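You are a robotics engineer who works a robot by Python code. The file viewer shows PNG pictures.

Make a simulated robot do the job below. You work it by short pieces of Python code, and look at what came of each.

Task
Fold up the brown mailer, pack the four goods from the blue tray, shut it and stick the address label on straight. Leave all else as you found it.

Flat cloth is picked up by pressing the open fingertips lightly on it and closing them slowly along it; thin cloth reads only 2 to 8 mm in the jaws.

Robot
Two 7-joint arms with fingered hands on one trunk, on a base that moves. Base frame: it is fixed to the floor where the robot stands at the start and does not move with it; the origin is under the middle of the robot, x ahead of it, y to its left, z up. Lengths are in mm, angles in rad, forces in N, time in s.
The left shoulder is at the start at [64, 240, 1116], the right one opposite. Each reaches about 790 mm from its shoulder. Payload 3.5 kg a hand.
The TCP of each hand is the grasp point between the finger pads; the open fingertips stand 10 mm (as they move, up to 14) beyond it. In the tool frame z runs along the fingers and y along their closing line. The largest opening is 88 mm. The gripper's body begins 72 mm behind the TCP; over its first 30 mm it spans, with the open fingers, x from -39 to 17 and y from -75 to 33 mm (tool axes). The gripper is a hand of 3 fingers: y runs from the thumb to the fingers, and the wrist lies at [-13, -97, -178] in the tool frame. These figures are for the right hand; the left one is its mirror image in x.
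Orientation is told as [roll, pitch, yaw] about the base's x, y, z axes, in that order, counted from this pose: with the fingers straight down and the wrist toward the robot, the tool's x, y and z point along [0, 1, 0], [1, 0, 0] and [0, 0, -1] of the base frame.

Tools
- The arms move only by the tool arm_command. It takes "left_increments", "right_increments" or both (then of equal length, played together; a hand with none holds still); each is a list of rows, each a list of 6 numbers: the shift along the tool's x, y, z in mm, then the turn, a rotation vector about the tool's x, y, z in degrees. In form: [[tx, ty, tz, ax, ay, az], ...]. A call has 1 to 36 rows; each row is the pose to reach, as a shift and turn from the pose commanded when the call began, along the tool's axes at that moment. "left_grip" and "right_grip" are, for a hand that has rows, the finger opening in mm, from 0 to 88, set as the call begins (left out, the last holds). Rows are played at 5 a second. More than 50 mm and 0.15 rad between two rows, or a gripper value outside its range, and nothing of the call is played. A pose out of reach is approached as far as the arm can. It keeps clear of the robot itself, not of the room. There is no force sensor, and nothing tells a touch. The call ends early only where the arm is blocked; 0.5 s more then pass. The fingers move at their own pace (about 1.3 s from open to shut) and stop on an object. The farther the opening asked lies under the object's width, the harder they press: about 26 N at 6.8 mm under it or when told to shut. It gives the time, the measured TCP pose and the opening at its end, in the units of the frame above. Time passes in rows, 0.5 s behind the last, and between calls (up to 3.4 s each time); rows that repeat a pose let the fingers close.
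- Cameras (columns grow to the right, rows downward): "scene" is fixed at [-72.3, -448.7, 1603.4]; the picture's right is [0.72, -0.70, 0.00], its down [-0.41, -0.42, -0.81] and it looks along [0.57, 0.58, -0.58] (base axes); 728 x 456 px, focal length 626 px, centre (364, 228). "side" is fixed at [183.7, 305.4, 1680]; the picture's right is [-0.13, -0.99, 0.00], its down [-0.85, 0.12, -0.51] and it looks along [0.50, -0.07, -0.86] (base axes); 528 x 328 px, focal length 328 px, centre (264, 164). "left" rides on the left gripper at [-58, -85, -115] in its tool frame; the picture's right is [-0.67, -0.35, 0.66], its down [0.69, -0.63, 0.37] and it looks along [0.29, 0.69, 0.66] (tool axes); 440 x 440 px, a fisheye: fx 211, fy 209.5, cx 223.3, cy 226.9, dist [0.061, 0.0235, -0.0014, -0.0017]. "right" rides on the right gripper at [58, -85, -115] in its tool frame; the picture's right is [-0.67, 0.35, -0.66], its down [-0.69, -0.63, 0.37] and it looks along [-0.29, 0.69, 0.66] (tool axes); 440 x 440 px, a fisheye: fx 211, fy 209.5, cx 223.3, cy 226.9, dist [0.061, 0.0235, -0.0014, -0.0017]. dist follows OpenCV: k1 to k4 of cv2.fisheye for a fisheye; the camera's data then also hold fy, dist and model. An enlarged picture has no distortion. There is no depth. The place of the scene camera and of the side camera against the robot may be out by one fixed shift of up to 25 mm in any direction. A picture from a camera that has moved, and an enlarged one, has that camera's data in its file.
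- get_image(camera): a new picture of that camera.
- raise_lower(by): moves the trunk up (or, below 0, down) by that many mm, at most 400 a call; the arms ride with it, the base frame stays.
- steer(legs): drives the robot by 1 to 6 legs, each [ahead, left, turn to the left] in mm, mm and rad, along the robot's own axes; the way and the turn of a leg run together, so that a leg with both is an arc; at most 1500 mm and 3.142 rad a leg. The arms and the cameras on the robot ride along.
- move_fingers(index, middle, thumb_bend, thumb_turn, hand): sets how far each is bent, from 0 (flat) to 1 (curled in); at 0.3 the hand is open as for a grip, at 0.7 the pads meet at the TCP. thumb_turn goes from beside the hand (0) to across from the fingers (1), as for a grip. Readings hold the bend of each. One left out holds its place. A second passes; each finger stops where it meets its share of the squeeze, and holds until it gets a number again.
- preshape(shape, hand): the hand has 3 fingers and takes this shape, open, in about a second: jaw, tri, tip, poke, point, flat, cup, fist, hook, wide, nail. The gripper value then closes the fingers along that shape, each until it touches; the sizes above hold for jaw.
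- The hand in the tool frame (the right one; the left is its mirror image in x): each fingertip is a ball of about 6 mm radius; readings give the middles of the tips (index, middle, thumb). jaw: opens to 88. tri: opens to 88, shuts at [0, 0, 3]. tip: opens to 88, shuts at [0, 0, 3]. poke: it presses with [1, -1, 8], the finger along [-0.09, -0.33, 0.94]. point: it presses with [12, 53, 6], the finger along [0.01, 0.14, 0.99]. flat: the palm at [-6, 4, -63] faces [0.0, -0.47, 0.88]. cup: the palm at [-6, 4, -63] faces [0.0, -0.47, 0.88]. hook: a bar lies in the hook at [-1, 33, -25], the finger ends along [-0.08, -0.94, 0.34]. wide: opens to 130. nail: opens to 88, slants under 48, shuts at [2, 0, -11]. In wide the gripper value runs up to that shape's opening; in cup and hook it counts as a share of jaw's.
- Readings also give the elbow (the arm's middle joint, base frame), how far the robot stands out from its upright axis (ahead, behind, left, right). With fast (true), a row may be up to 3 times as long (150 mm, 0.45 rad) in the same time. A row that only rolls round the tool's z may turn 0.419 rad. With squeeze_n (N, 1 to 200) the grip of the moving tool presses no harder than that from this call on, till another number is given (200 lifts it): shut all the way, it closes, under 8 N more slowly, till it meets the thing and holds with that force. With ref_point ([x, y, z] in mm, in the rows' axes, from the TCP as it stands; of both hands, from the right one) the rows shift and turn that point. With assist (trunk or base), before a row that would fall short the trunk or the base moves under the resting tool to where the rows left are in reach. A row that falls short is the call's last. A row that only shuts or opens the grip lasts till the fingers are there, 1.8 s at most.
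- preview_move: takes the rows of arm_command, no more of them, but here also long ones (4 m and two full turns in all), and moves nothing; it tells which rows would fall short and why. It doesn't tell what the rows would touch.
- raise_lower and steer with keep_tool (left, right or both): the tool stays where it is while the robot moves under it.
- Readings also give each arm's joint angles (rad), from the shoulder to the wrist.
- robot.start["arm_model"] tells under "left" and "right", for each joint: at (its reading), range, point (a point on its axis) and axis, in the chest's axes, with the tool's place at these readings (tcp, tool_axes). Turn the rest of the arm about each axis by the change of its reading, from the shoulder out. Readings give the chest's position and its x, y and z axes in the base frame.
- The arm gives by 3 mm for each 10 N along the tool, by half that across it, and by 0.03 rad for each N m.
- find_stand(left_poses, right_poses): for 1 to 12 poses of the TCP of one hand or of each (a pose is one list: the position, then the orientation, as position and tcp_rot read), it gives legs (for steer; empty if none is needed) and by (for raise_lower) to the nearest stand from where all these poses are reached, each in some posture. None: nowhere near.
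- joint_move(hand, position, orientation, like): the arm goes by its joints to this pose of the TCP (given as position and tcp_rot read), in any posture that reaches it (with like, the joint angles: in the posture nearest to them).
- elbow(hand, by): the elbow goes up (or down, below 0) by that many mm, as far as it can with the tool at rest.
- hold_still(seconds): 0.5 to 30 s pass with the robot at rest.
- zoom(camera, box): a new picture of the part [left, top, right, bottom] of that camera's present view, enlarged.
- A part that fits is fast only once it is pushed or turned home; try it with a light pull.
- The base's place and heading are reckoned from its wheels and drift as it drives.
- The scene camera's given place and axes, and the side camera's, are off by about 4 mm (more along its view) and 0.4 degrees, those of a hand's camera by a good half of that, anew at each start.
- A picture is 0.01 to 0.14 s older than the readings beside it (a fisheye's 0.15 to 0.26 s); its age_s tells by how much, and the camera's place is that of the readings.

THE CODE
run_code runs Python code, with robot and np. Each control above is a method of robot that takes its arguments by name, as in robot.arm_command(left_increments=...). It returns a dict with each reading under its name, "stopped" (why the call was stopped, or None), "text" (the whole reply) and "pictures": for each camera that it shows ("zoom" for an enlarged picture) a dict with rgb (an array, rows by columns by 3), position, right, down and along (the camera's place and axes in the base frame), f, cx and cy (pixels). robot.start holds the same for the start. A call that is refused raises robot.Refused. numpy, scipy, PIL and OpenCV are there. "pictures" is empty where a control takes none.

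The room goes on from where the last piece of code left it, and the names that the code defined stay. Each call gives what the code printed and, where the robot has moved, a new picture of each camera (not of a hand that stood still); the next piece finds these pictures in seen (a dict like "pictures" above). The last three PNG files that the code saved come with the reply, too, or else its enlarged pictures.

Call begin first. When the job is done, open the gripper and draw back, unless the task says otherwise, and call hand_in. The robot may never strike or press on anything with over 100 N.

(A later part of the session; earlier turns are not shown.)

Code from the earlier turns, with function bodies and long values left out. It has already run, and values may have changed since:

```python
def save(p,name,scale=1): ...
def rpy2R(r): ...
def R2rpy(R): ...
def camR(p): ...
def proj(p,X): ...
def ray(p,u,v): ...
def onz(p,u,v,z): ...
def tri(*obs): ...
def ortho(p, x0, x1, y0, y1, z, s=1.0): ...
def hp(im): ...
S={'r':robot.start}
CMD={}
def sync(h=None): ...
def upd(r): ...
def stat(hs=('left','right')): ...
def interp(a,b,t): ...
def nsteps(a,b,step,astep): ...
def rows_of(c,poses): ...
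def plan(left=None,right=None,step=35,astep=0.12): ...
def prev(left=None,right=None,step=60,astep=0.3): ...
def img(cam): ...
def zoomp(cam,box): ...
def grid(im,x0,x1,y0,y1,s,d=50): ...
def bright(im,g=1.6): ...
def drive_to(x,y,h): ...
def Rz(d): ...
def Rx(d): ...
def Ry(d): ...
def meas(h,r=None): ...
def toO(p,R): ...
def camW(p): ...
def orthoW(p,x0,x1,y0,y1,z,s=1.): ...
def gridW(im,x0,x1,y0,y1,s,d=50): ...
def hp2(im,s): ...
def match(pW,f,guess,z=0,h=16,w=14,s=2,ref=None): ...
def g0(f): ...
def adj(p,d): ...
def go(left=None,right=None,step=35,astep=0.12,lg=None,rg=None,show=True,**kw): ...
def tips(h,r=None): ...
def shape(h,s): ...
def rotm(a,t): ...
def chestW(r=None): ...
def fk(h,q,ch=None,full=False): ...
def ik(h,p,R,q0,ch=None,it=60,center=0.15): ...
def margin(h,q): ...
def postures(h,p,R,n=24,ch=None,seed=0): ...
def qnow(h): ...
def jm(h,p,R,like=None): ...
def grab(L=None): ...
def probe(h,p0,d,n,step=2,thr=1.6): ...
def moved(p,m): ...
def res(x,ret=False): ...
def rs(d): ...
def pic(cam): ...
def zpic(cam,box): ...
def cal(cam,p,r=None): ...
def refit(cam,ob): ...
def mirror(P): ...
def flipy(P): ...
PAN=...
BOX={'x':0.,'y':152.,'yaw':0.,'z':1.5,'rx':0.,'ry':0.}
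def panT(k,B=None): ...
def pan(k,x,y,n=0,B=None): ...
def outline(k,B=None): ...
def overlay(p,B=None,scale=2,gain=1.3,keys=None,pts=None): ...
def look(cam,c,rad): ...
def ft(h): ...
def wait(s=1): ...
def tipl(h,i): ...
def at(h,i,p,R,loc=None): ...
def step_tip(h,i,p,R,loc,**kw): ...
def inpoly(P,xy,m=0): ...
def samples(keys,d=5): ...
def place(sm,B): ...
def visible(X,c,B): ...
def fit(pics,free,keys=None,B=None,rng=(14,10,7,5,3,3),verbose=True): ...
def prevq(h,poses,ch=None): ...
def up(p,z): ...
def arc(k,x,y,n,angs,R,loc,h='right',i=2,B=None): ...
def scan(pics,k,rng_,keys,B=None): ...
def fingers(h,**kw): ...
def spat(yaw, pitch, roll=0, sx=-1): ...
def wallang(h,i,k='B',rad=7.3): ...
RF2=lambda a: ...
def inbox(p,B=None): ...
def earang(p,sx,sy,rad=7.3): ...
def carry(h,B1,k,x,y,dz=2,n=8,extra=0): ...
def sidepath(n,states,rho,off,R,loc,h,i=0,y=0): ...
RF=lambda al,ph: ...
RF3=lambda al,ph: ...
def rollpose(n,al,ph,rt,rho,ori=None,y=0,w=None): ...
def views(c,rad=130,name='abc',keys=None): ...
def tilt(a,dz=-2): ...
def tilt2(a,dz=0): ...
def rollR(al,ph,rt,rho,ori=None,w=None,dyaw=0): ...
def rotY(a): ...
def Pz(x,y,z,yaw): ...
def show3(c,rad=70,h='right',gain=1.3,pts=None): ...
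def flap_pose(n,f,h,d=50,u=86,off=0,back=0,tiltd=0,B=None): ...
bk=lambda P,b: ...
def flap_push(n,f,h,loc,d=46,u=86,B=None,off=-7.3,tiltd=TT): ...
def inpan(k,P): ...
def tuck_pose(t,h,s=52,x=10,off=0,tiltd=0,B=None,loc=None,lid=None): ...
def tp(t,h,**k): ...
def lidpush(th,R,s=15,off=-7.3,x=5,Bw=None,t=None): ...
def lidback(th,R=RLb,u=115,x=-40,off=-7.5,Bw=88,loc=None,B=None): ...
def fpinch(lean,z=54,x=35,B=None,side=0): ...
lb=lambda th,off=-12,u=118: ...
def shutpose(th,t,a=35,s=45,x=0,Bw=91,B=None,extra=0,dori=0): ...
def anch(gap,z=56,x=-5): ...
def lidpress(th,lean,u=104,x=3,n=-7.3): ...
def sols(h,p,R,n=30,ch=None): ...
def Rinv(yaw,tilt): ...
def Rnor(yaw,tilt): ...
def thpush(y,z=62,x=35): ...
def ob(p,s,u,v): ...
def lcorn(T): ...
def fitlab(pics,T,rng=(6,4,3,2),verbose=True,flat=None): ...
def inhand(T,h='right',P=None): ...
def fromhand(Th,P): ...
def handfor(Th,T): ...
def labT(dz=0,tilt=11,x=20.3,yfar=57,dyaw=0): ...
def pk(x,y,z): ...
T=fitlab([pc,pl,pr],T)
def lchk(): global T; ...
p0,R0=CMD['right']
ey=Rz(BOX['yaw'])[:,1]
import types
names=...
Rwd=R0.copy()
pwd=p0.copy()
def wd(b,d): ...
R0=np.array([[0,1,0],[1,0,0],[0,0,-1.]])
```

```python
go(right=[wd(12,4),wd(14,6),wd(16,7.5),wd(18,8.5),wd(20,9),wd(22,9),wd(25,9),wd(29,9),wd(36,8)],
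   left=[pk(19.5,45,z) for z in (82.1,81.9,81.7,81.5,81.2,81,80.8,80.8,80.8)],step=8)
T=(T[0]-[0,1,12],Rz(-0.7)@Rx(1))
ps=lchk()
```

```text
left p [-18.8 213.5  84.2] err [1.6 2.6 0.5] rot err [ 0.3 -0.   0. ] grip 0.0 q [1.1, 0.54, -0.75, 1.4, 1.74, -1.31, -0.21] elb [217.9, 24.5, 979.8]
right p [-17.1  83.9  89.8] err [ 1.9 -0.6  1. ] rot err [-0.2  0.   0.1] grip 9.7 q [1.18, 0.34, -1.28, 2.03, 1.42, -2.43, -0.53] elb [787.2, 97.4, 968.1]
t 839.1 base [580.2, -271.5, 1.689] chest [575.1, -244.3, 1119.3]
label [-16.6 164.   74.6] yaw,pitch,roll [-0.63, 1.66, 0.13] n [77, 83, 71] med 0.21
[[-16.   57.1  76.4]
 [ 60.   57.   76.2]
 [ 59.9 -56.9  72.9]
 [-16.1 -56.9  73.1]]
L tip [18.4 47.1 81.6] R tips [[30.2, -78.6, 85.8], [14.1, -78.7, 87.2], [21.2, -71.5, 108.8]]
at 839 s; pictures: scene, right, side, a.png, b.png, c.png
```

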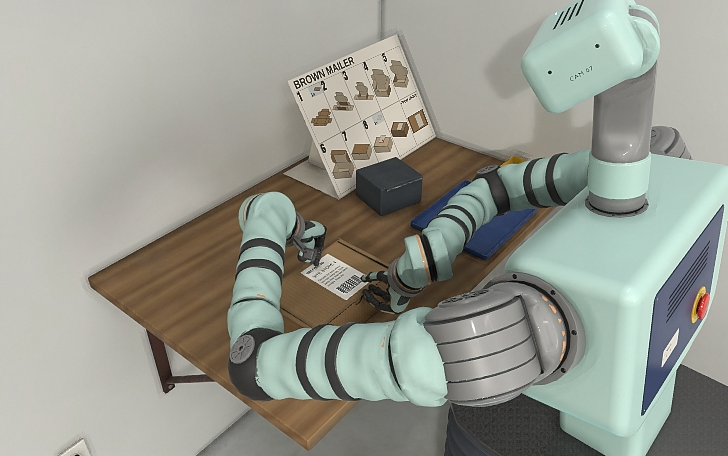

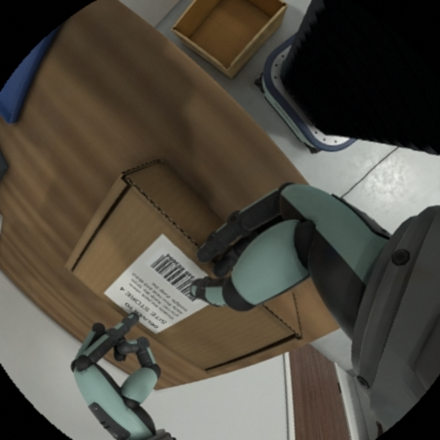

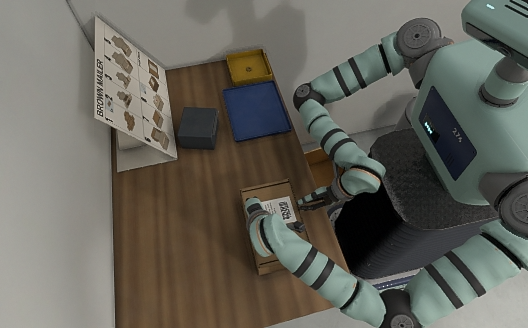

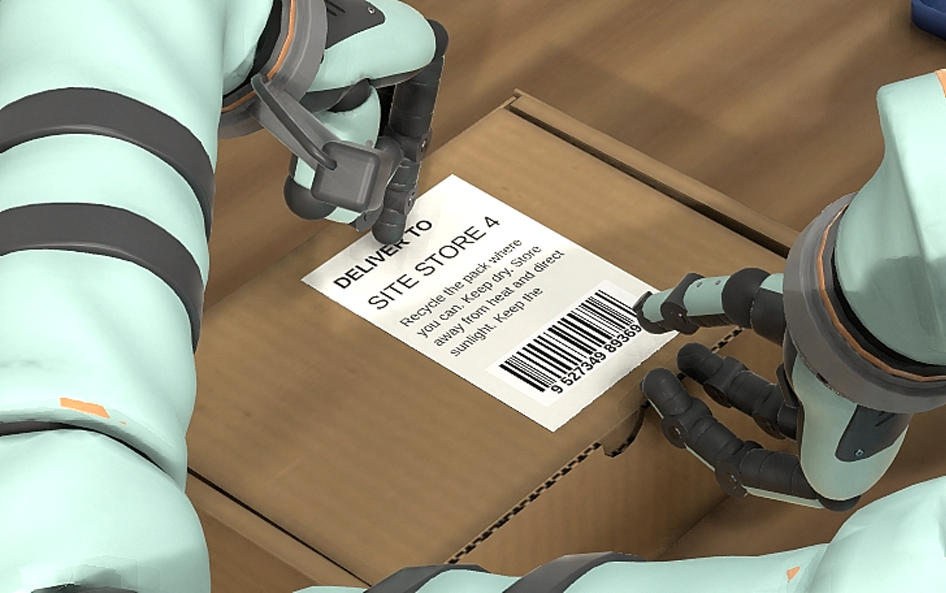

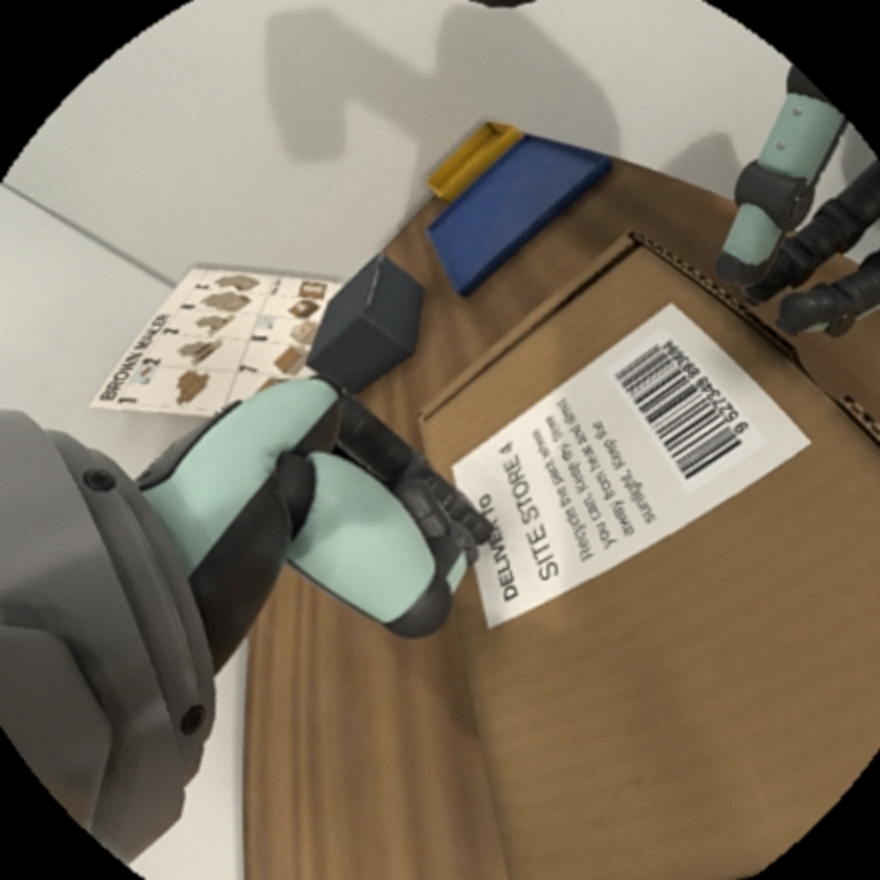

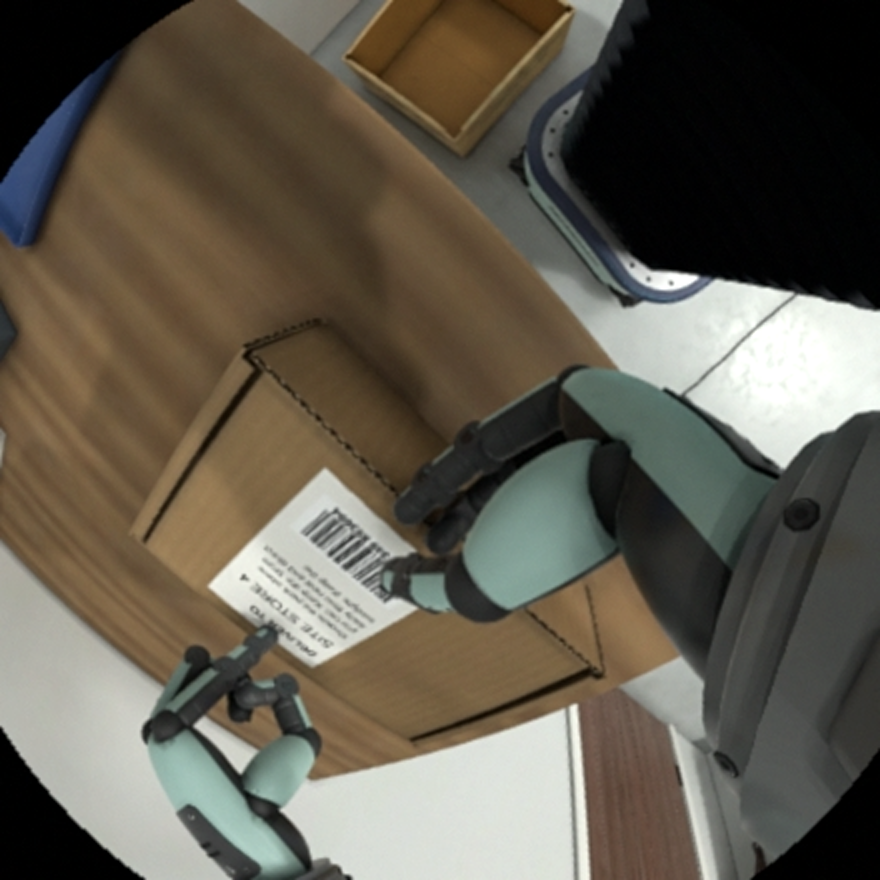

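```python
print(PAN['tuck'],PAN['fR'],PAN['lid'])
go(right=[wd(45,0),(pwd-ey*45+np.array([25,0,35]),Rwd)],step=12)
for z in (79.3,77.8):
    go(left=[pk(19.5,45,z)]*2); print(inpan('base',tips('left')[0])+[0,0,1.5],S['r']['left_bend'])
wait(1.0)
go(left=pk(19.5,45,92),step=4)
ps=lchk()
```

```text
('lid', (0, 283.5), (1, 0), [(-97.5, 283.5), (-97.5, 332), (-91, 345), (-78, 351), (78, 351), (91, 345), (97.5, 332), (97.5, 283.5)]) ('lid', (102, 0), (0, -1), [(102, 146), (112, 148), (126, 155), (140, 167), (153, 184), (166, 206), (166, 255), (102, 278)]) ('B', (0, 144.5), (1, 0), [(-102, 144.5), (-102, 283.5), (102, 283.5), (102, 144.5)])
right p [  7.1  75.8 131.9] err [1.2 0.3 0.1] rot err [-0.2  0.1  0.2] grip 9.8 q [1.33, 0.45, -1.29, 2.18, 1.64, -2.48, -0.37] elb [802.9, 120.4, 1024.0]
t 840.8 base [580.2, -271.5, 1.689] chest [575.2, -244.2, 1119.5]
left p [-18.9 213.3  83.7] err [1.6 2.4 1.5] rot err [ 0.3 -0.   0. ] grip 0.0 q [1.1, 0.54, -0.75, 1.4, 1.74, -1.31, -0.22] elb [218.3, 25.9, 983.2]
t 841.4 base [580.2, -271.5, 1.689] chest [575.3, -244.3, 1119.5]
[18.4 46.9 81.1] [0.71, 0.93, 1.0, 1.0]
left p [-18.  214.6  83.7] err [2.4 3.7 3. ] rot err [ 0.4 -0.1  0.1] grip 0.0 q [1.1, 0.54, -0.75, 1.39, 1.74, -1.31, -0.22] elb [219.0, 26.2, 978.0]
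t 841.9 base [580.2, -271.5, 1.689] chest [574.6, -245.8, 1120.7]
[18.6 48.4 81.7] [0.71, 0.93, 1.0, 1.0]
left p [-19.4 213.2  96.1] err [1.1 2.3 1.2] rot err [ 0.2 -0.  -0. ] grip 0.0 q [1.12, 0.55, -0.75, 1.42, 1.75, -1.32, -0.18] elb [218.0, 28.9, 987.3]
t 844.2 base [580.2, -271.5, 1.689] chest [574.5, -244.1, 1121.5]
label [-16.9 163.8  74.6] yaw,pitch,roll [-0.69, 1.69, 0.21] n [96, 93, 67] med 0.32
[[-16.3  57.   76.4]
 [ 59.7  56.9  76.1]
 [ 59.5 -57.1  72.8]
 [-16.5 -57.   73.1]]
L tip [17.4 47.2 94.2] R tips [[54.4, -86.3, 127.7], [38.3, -86.5, 129.1], [45.5, -79.2, 150.7]]
at 844 s; pictures: scene, right, left, side, a.png, b.png, c.png
```

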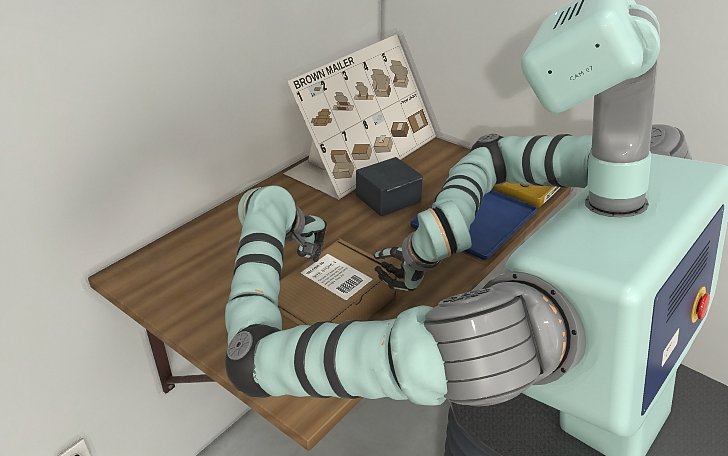

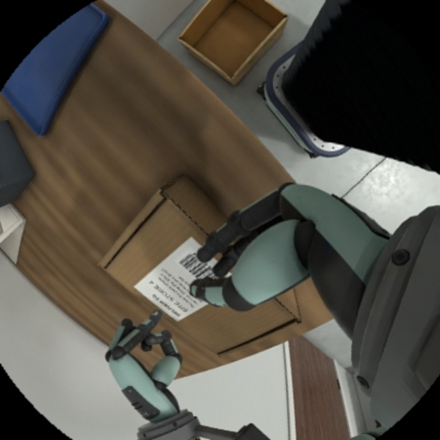

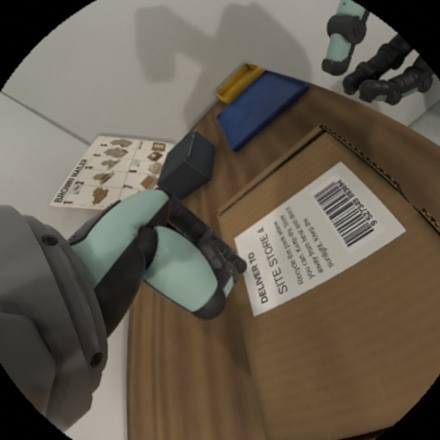

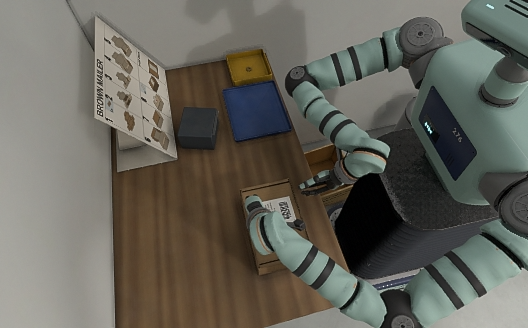

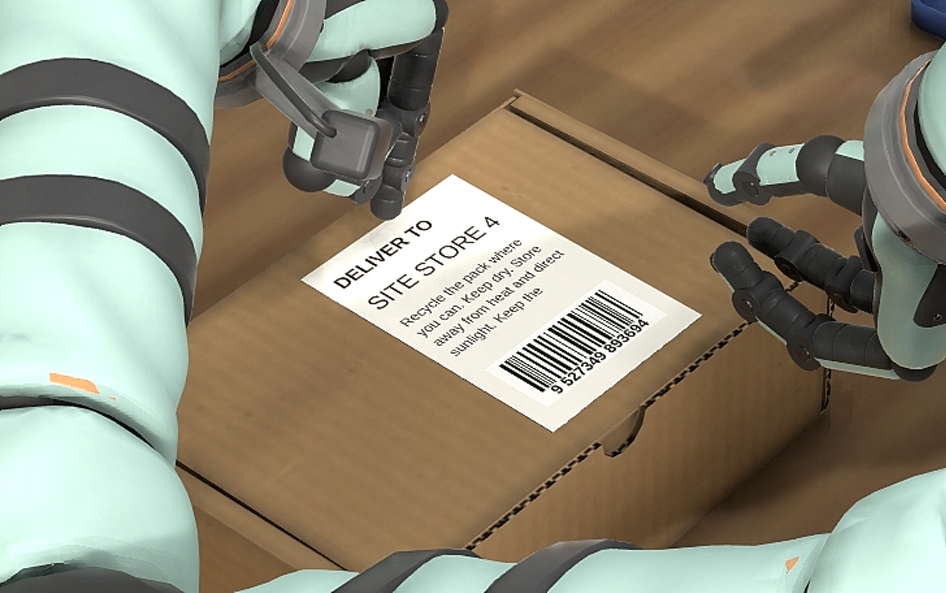

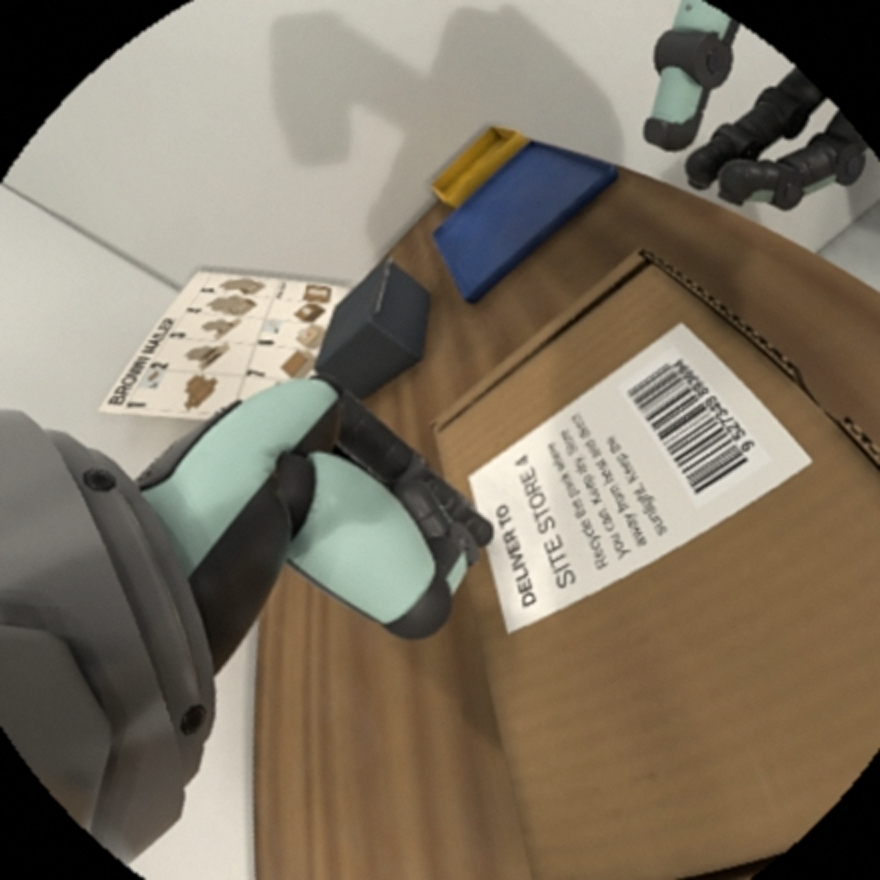

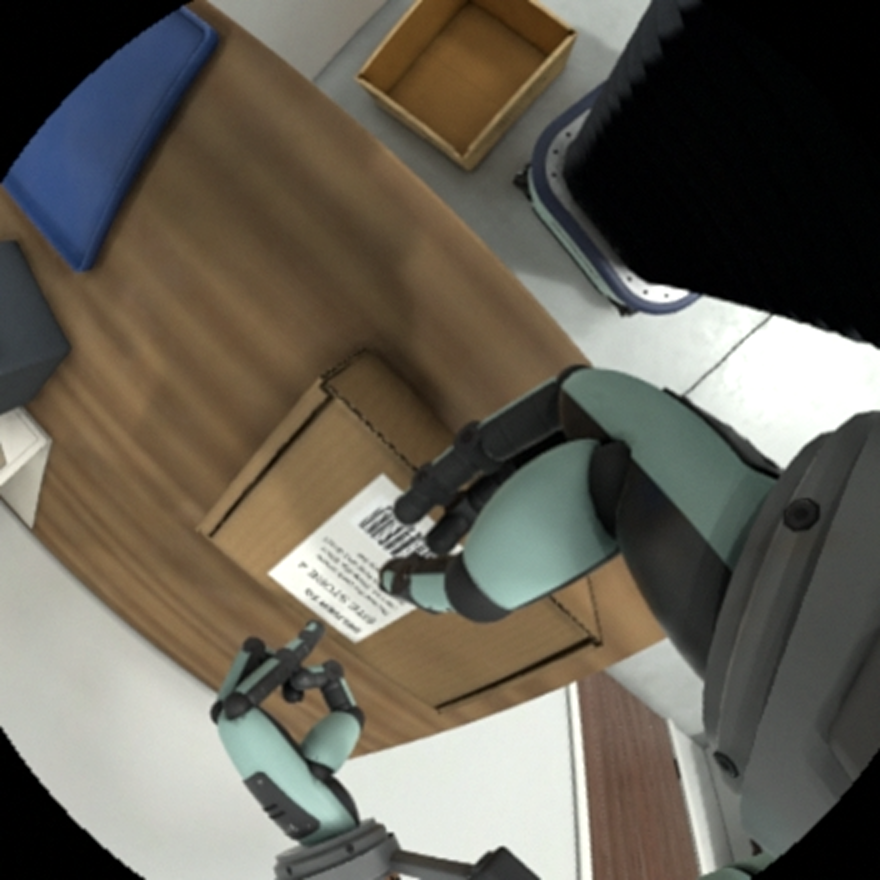

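```python
go(right=(np.array([190,140,175.]),Rinv(-8,12)))
zt=lambda y:74.6+0.0295*y+5.3
spots=[(21,-2),(21,-48),(-8,-48),(-8,-2),(-8,44),(50,44),(50,-2),(50,-48)]
print(prevq('left',[pk(x,y,zt(y)) for x,y in spots]))
for x,y in spots:
    go(left=[pk(x,y,zt(y)+10),pk(x,y,zt(y)+2)],step=15,show=False)
    go(left=[pk(x,y,zt(y)-1),pk(x,y,zt(y)-4),pk(x,y,zt(y)-4),pk(x,y,zt(y)-4)],show=False)
    print((x,y),'tip',inpan('base',tips('left')[0])+[0,0,1.5],'err',meas('left')[0]-CMD['left'][0],S['ok'])
    ok=S['ok']
    go(left=pk(x,y,zt(y)+10),step=8,show=False)
    if not ok: break
ps=lchk()
```

```text
right p [190.3 139.6 174.3] err [ 0.3 -0.4 -0.7] rot err [-0.1  0.   0.2] grip 9.8 q [1.04, 1.05, -0.94, 2.39, 1.3, -2.06, -0.96] elb [994.3, 63.0, 1039.9]
t 846.0 base [580.2, -271.5, 1.689] chest [576.2, -245.1, 1119.5]
[(np.float64(0.88), np.float64(0.0)), (np.float64(0.68), np.float64(0.0)), (np.float64(0.65), np.float64(0.0)), (np.float64(0.85), np.float64(0.0)), (np.float64(1.02), np.float64(0.0)), (np.float64(0.88), np.float64(0.0)), (np.float64(0.93), np.float64(0.0)), (np.float64(0.72), np.float64(0.0))]
(21, -2) tip [18.1 -0.9 78.6] err [1.2 1.4 2.2] True
(21, -48) tip [ 21.9 -46.4  77.4] err [3.  1.3 3.1] True
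(-8, -48) tip [ -7.7 -46.9  78.3] err [2.3 0.8 4. ] True
(-8, -2) tip [-6.2  1.1 81.1] err [3.1 2.8 4. ] True
(-8, 44) tip [-8.6 45.7 82.1] err [1.1 1.4 4.8] True
(50, 44) tip [52.4 45.3 81.7] err [3.1 1.5 3.9] True
(50, -2) tip [49.7  0.5 80.6] err [2.3 2.5 3.9] True
(50, -48) tip [ 52.9 -44.4  78.7] err [3.1 3.3 3.9] True
label [-16.6 164.7  74.2] yaw,pitch,roll [-0.58, 2.96, 0.4] n [50, 73, 45] med 0.32
[[-16.1  57.7  77.4]
 [ 59.9  57.8  76.8]
 [ 59.9 -56.1  70.9]
 [-16.  -56.1  71.5]]
L tip [ 50.7 -44.4  90.1] R tips [[235.8, -21.2, 169.7], [219.9, -20.1, 171.7], [228.3, -16.7, 193.8]]
at 873 s; pictures: scene, right, left, side, a.png, b.png, c.png
```

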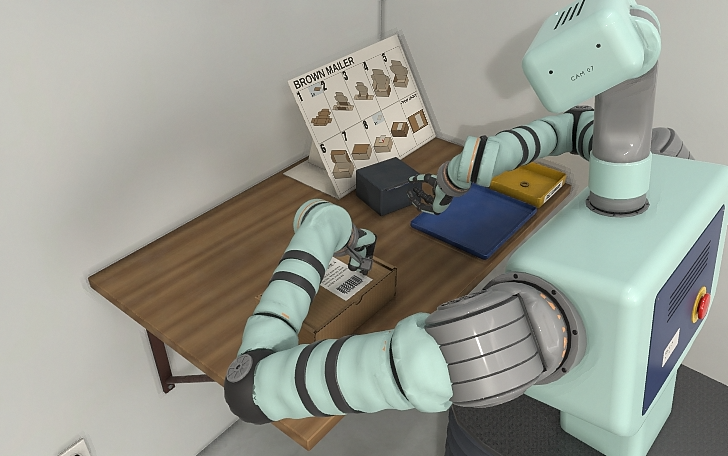

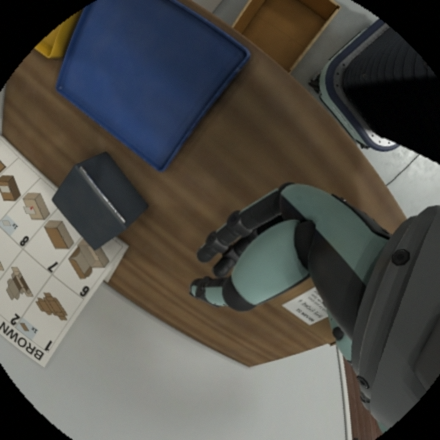

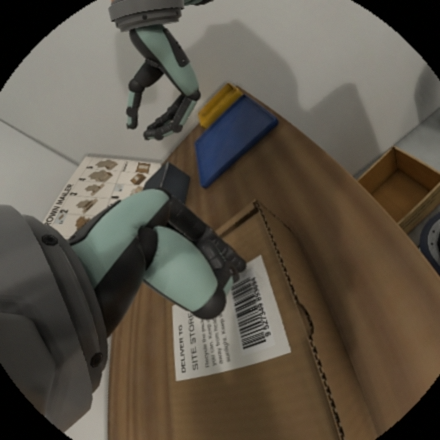

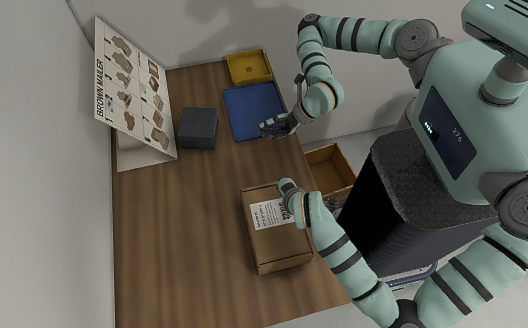

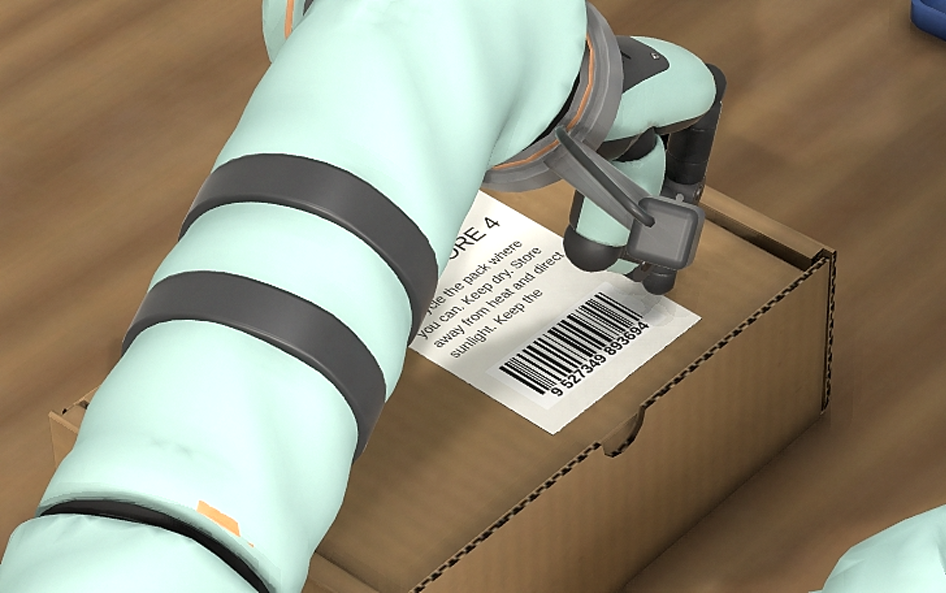

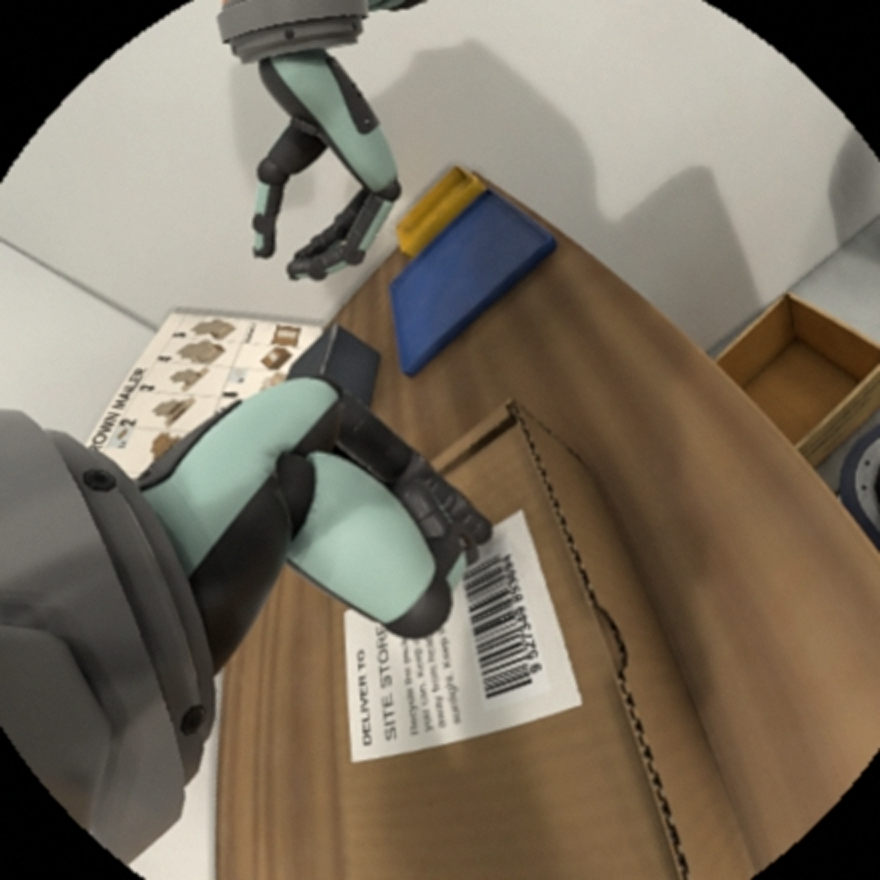

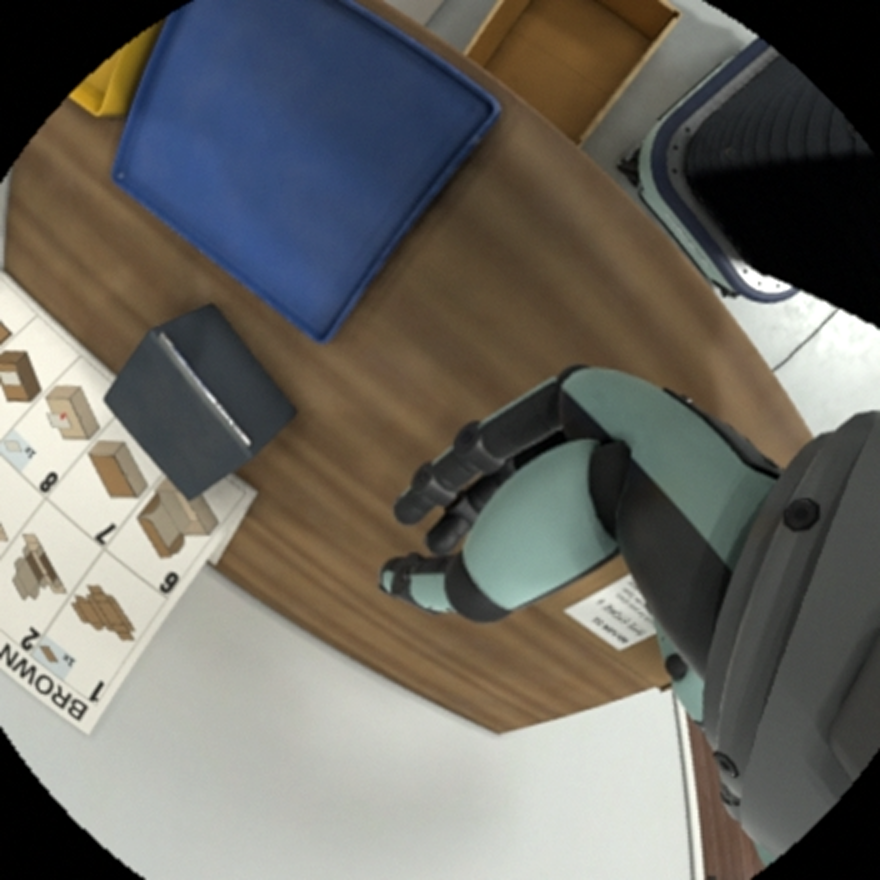

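```python
z=zt(-2)-0.5
go(left=[pk(29,-2,z+10),pk(29,-2,z+2),pk(29,-2,z-2.2)],step=15,show=False)
go(left=pk(11,-2,z-2.2),step=3)
go(left=[pk(11,-2,z+12),pk(-60,20,150),pk(-190,60,190)],step=25)
pc=look('scene',pan('base',0,0,60),130); ps_=look('side',pan('base',0,0,60),150); pl=pic('left')
Bt=dict(BOX); fit([pc,ps_],['x','y','yaw','F','lid'],keys=['base','F','B','lid','oR','oL','sR','sL'],B=Bt,rng=(8,5,3,3))
T=fitlab([pc,ps_],T,rng=(12,8,4,2)); print(inpan('base',lcorn(T))+[0,0,1.5])
o=orthoW(ps_,-170,95,75,255,74,4); save(bright(o,1.3),'a.png'); save(overlay(pc,keys=[],scale=1.5),'b.png'); save(overlay(pl,keys=[],scale=2),'c.png')
```

```text
left p [-26.7 166.1  82.3] err [2.8 2.1 2.2] rot err [-0.1 -0.2  0.2] grip 0.0 q [1.02, 0.65, -0.8, 1.65, 1.68, -1.26, -0.08] elb [185.8, 2.1, 974.5]
t 875.9 base [580.2, -271.5, 1.689] chest [575.5, -243.5, 1121.2]
left p [-229.   229.1  191.3] err [ 0.8  1.  -1.6] rot err [-0.1 -0.4  0.1] grip 0.0 q [1.08, 1.02, -0.56, 1.44, 2.3, -1.61, -0.37] elb [105.3, -33.2, 1054.5]
t 878.6 base [580.2, -271.5, 1.689] chest [574.3, -245.3, 1119.9]
fit {'x': -39.6, 'y': 164.8, 'yaw': -0.6, 'F': 88.0, 'lid': 91.2} n 1108 med 0.61
label [-16.4 164.   73.6] yaw,pitch,roll [-0.81, 2.06, -0.33] n [96, 96] med 0.1
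[[-15.7  57.2  75.4]
 [ 60.3  57.   75.9]
 [ 59.9 -57.   71.8]
 [-16.1 -56.7  71.4]]
at 879 s; pictures: scene, left, side, a.png, b.png, c.png
```

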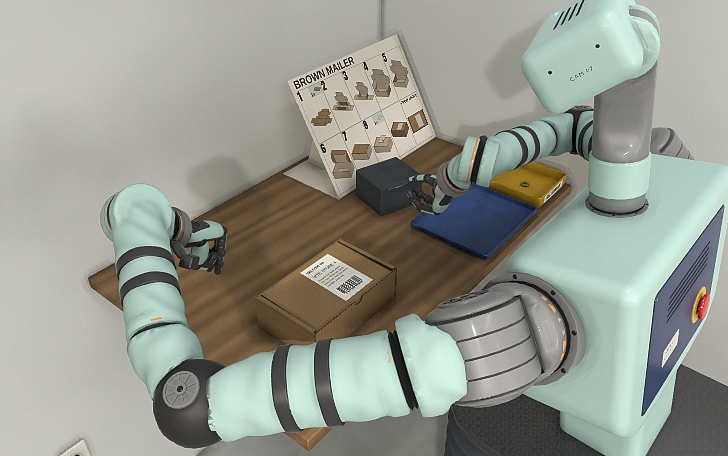

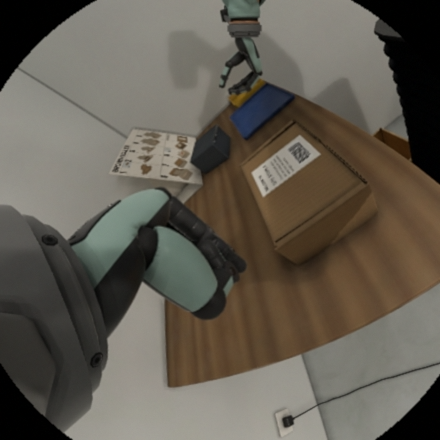

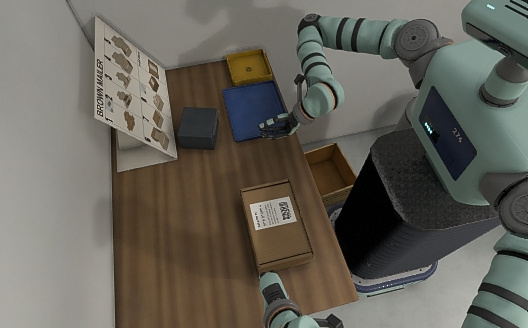

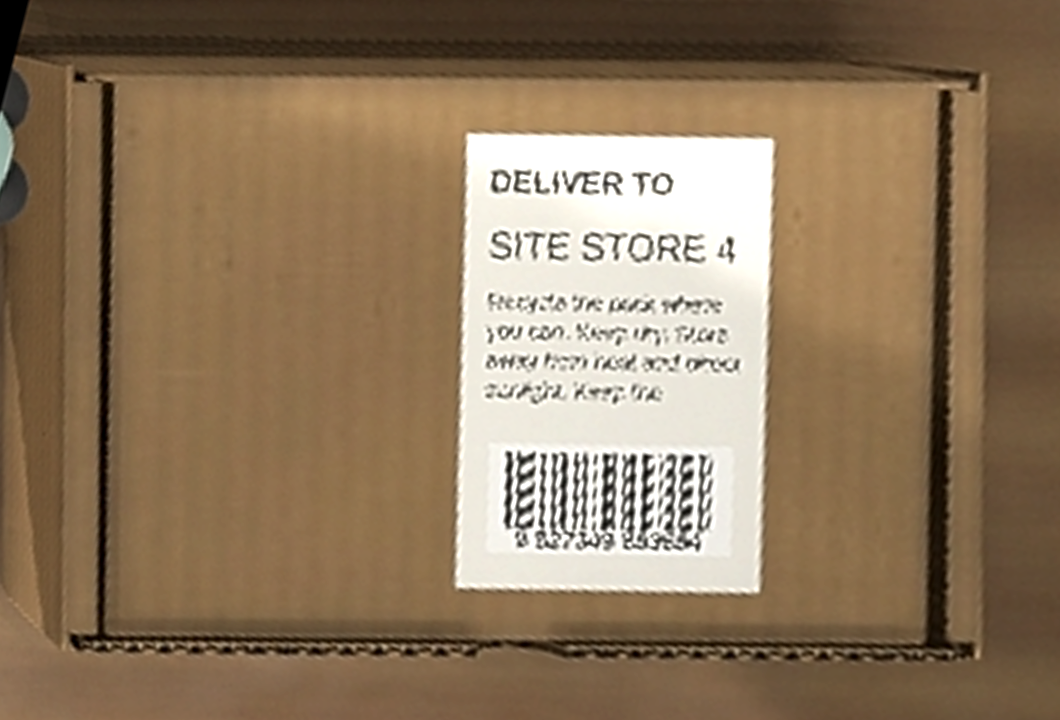

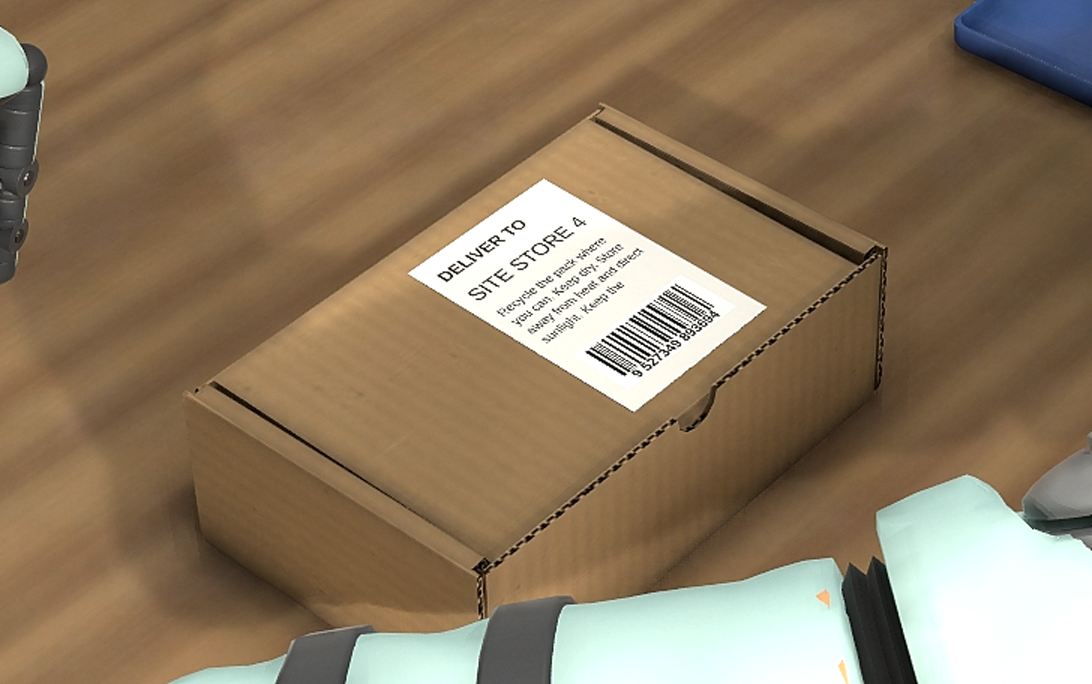

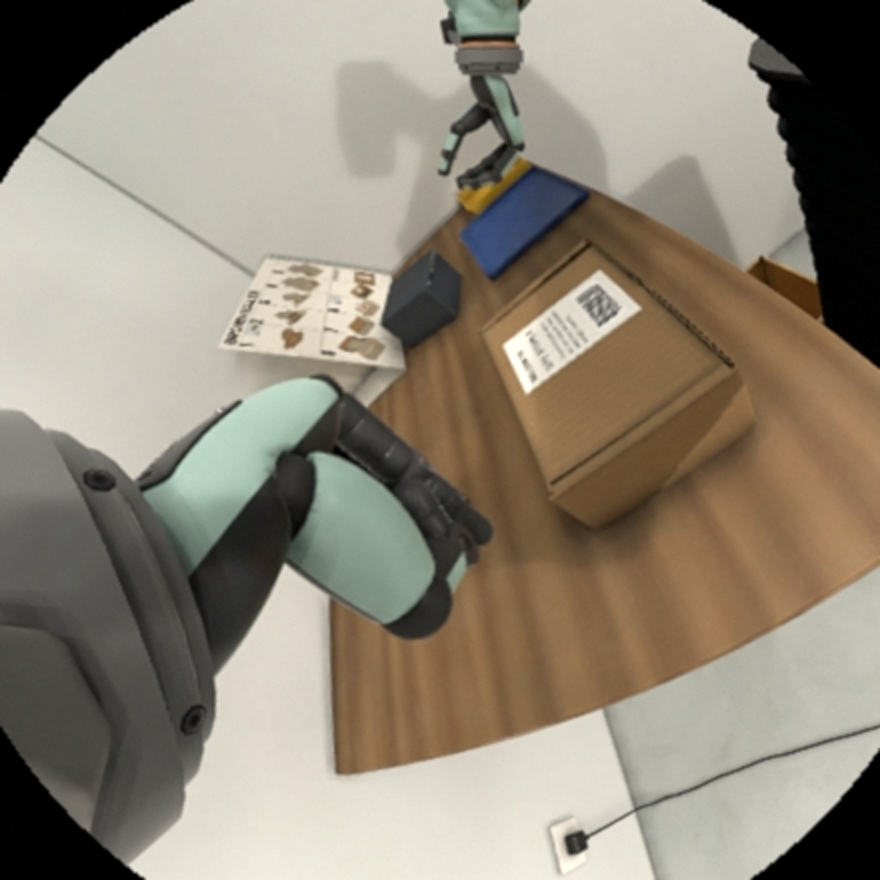

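```python
zt=lambda y:74.0+0.036*y+5.8
go(left=[pk(-60,20,150),pk(6,21,110)],step=30,show=False)
for x,y,d in [(5,21,4),(36,21,4),(36,-25,4),(5,-25,4),(21,-2,5.5)]:
    go(left=[pk(x,y,zt(y)+10),pk(x,y,zt(y)+2)],step=15,show=False)
    go(left=[pk(x,y,zt(y)-1),pk(x,y,zt(y)-3)]+[pk(x,y,zt(y)-d)]*(8 if d>5 else 3),show=False)
    print((x,y),'tip',inpan('base',tips('left')[0])+[0,0,1.5],'err',meas('left')[0]-CMD['left'][0],S['ok'])
    ok=S['ok']
    go(left=pk(x,y,zt(y)+10),step=8,show=False)
    if not ok: break
go(left=[pk(-40,10,150),pk(-190,50,200)],step=30)
shape('left','jaw')
go(left=(np.array([-260,200,240.]),None),lg=80)
go(right=(np.array([230,160,215.]),Rinv(-10,8)),rg=80,squeeze_n=200)
upd(robot.hold_still(seconds=8))
pc=look('scene',pan('base',0,0,60),130); ps_=look('side',pan('base',0,0,60),150)
Bt=dict(BOX); fit([pc,ps_],['x','y','yaw','F','B','lid'],keys=['base','F','B','lid','oR','oL','sR','sL'],B=Bt,rng=(8,5,3,3))
T=fitlab([pc,ps_],T,rng=(12,8,4,2)); print(inpan('base',lcorn(T))+[0,0,1.5])
save(np.vstack([np.hstack([robot.start['pictures']['scene']['rgb'],pic('scene')['rgb']])]),'a.png'); save(overlay(pc,keys=[],scale=1.5),'b.png'); save(overlay(ps_,keys=[]),'c.png')
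```

```text
(5, 21) tip [ 2.8 22.9 80.1] err [-0.1  2.   2.7] True
(36, 21) tip [36.2 22.6 81.5] err [2.4 1.8 4. ] True
(36, -25) tip [ 37.3 -23.4  79.6] err [2.1 1.1 5.1] True
(5, -25) tip [  6.3 -23.4  79.7] err [2.8 2.2 4.5] True
(21, -2) tip [22.   0.5 81. ] err [3.2 1.7 6.2] True
left p [-228.6  218.2  202.4] err [ 1.3  0.1 -0.5] rot err [ 0.  -0.3  0.2] grip 0.0 q [1.08, 1.06, -0.56, 1.5, 2.31, -1.6, -0.34] elb [98.0, -37.3, 1059.1]
t 901.0 base [580.2, -271.5, 1.689] chest [575.4, -245.3, 1119.9]
left jaw [0.34, 0.32, 0.33, 0.97] [[-2.9, 45.1, 3.9], [10.0, 47.7, 3.2], [-0.5, -46.9, 1.8]]
left p [-257.9  200.9  239.2] err [ 2.1  0.9 -0.8] rot err [ 0.  -0.3  0.2] grip 79.0 q [1.08, 1.18, -0.52, 1.54, 2.44, -1.66, -0.31] elb [81.0, -58.2, 1082.7]
t 902.9 base [580.2, -271.5, 1.689] chest [575.2, -245.7, 1119.9]
right p [229.1 161.4 213.7] err [-0.9  1.4 -1.3] rot err [-0.3  0.1  0.2] grip 76.1 q [1.04, 1.19, -0.84, 2.37, 1.29, -1.94, -1.08] elb [1020.2, 45.9, 1069.2]
t 903.8 base [580.2, -271.5, 1.689] chest [575.2, -245.3, 1119.9]
fit {'x': -39.7, 'y': 165.3, 'yaw': -0.6, 'F': 87.6, 'B': 91.3, 'lid': 90.5} n 1121 med 0.59
label [-16.4 164.   73.6] yaw,pitch,roll [-0.83, 2.06, -0.33] n [96, 96] med 0.11
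[[-15.6  57.2  75.4]
 [ 60.4  56.9  75.9]
 [ 59.9 -57.   71.8]
 [-16.1 -56.7  71.4]]
at 912 s; pictures: scene, right, left, side, a.png, b.png, c.png
```

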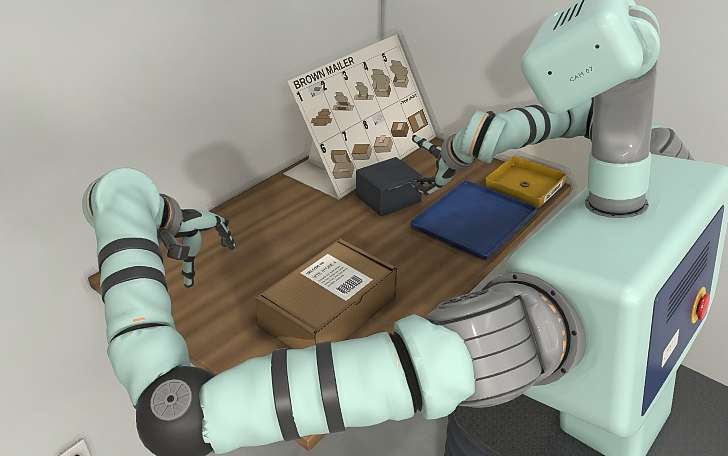

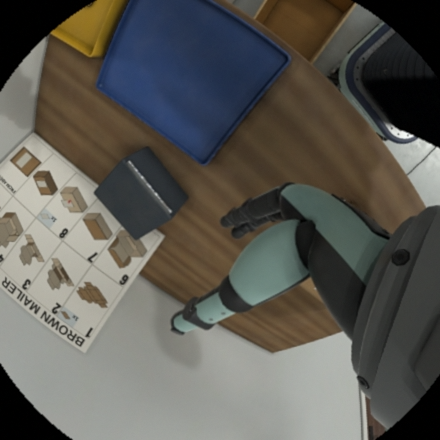

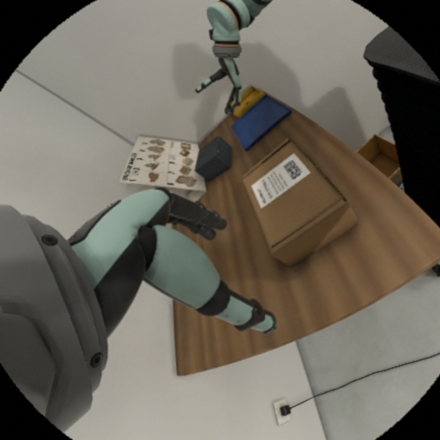

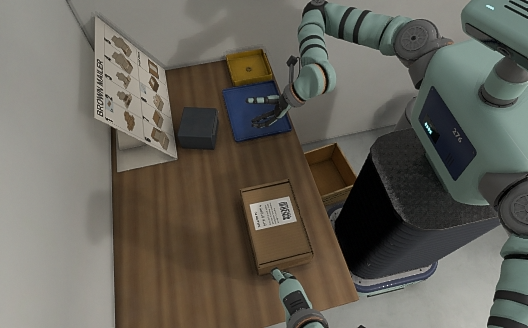

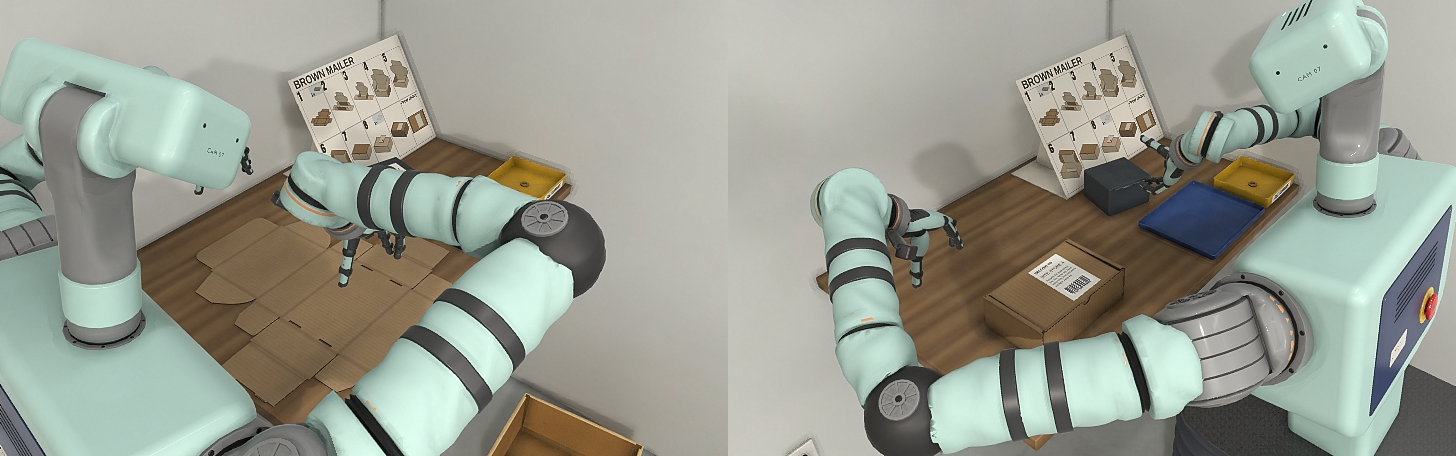

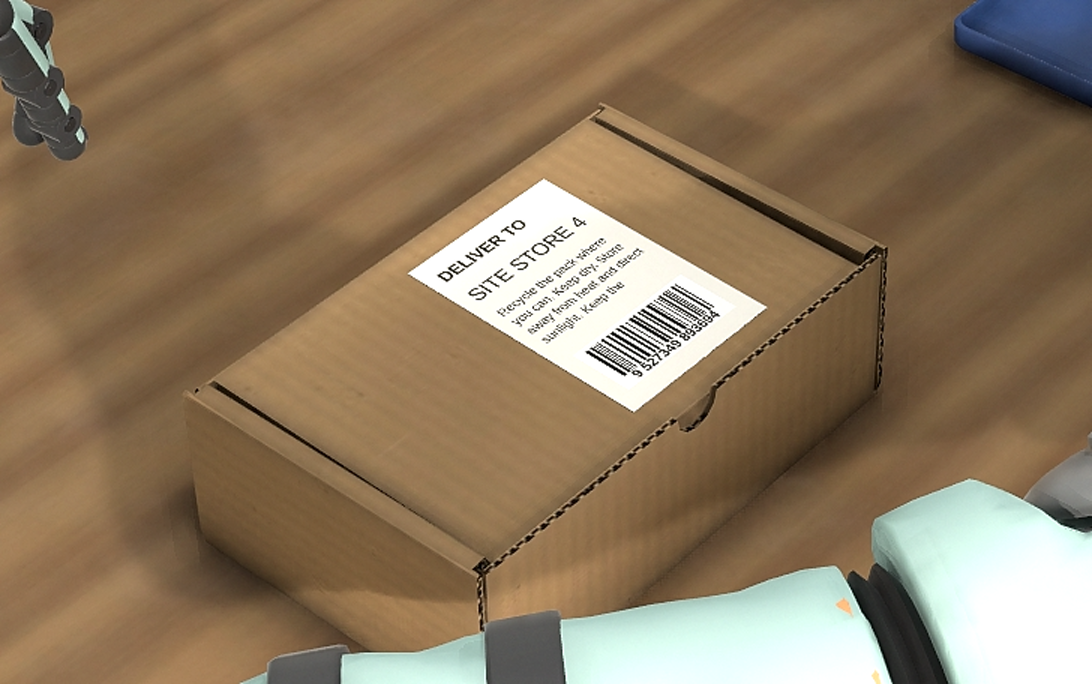

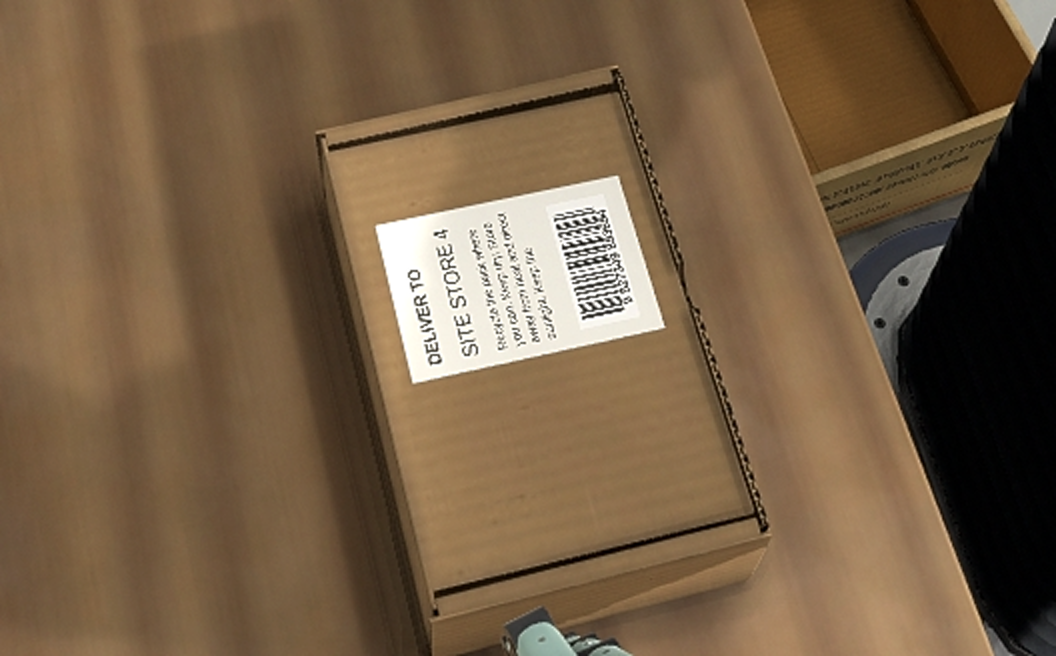

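Request:
hand_in()

```text
Handed in.
```

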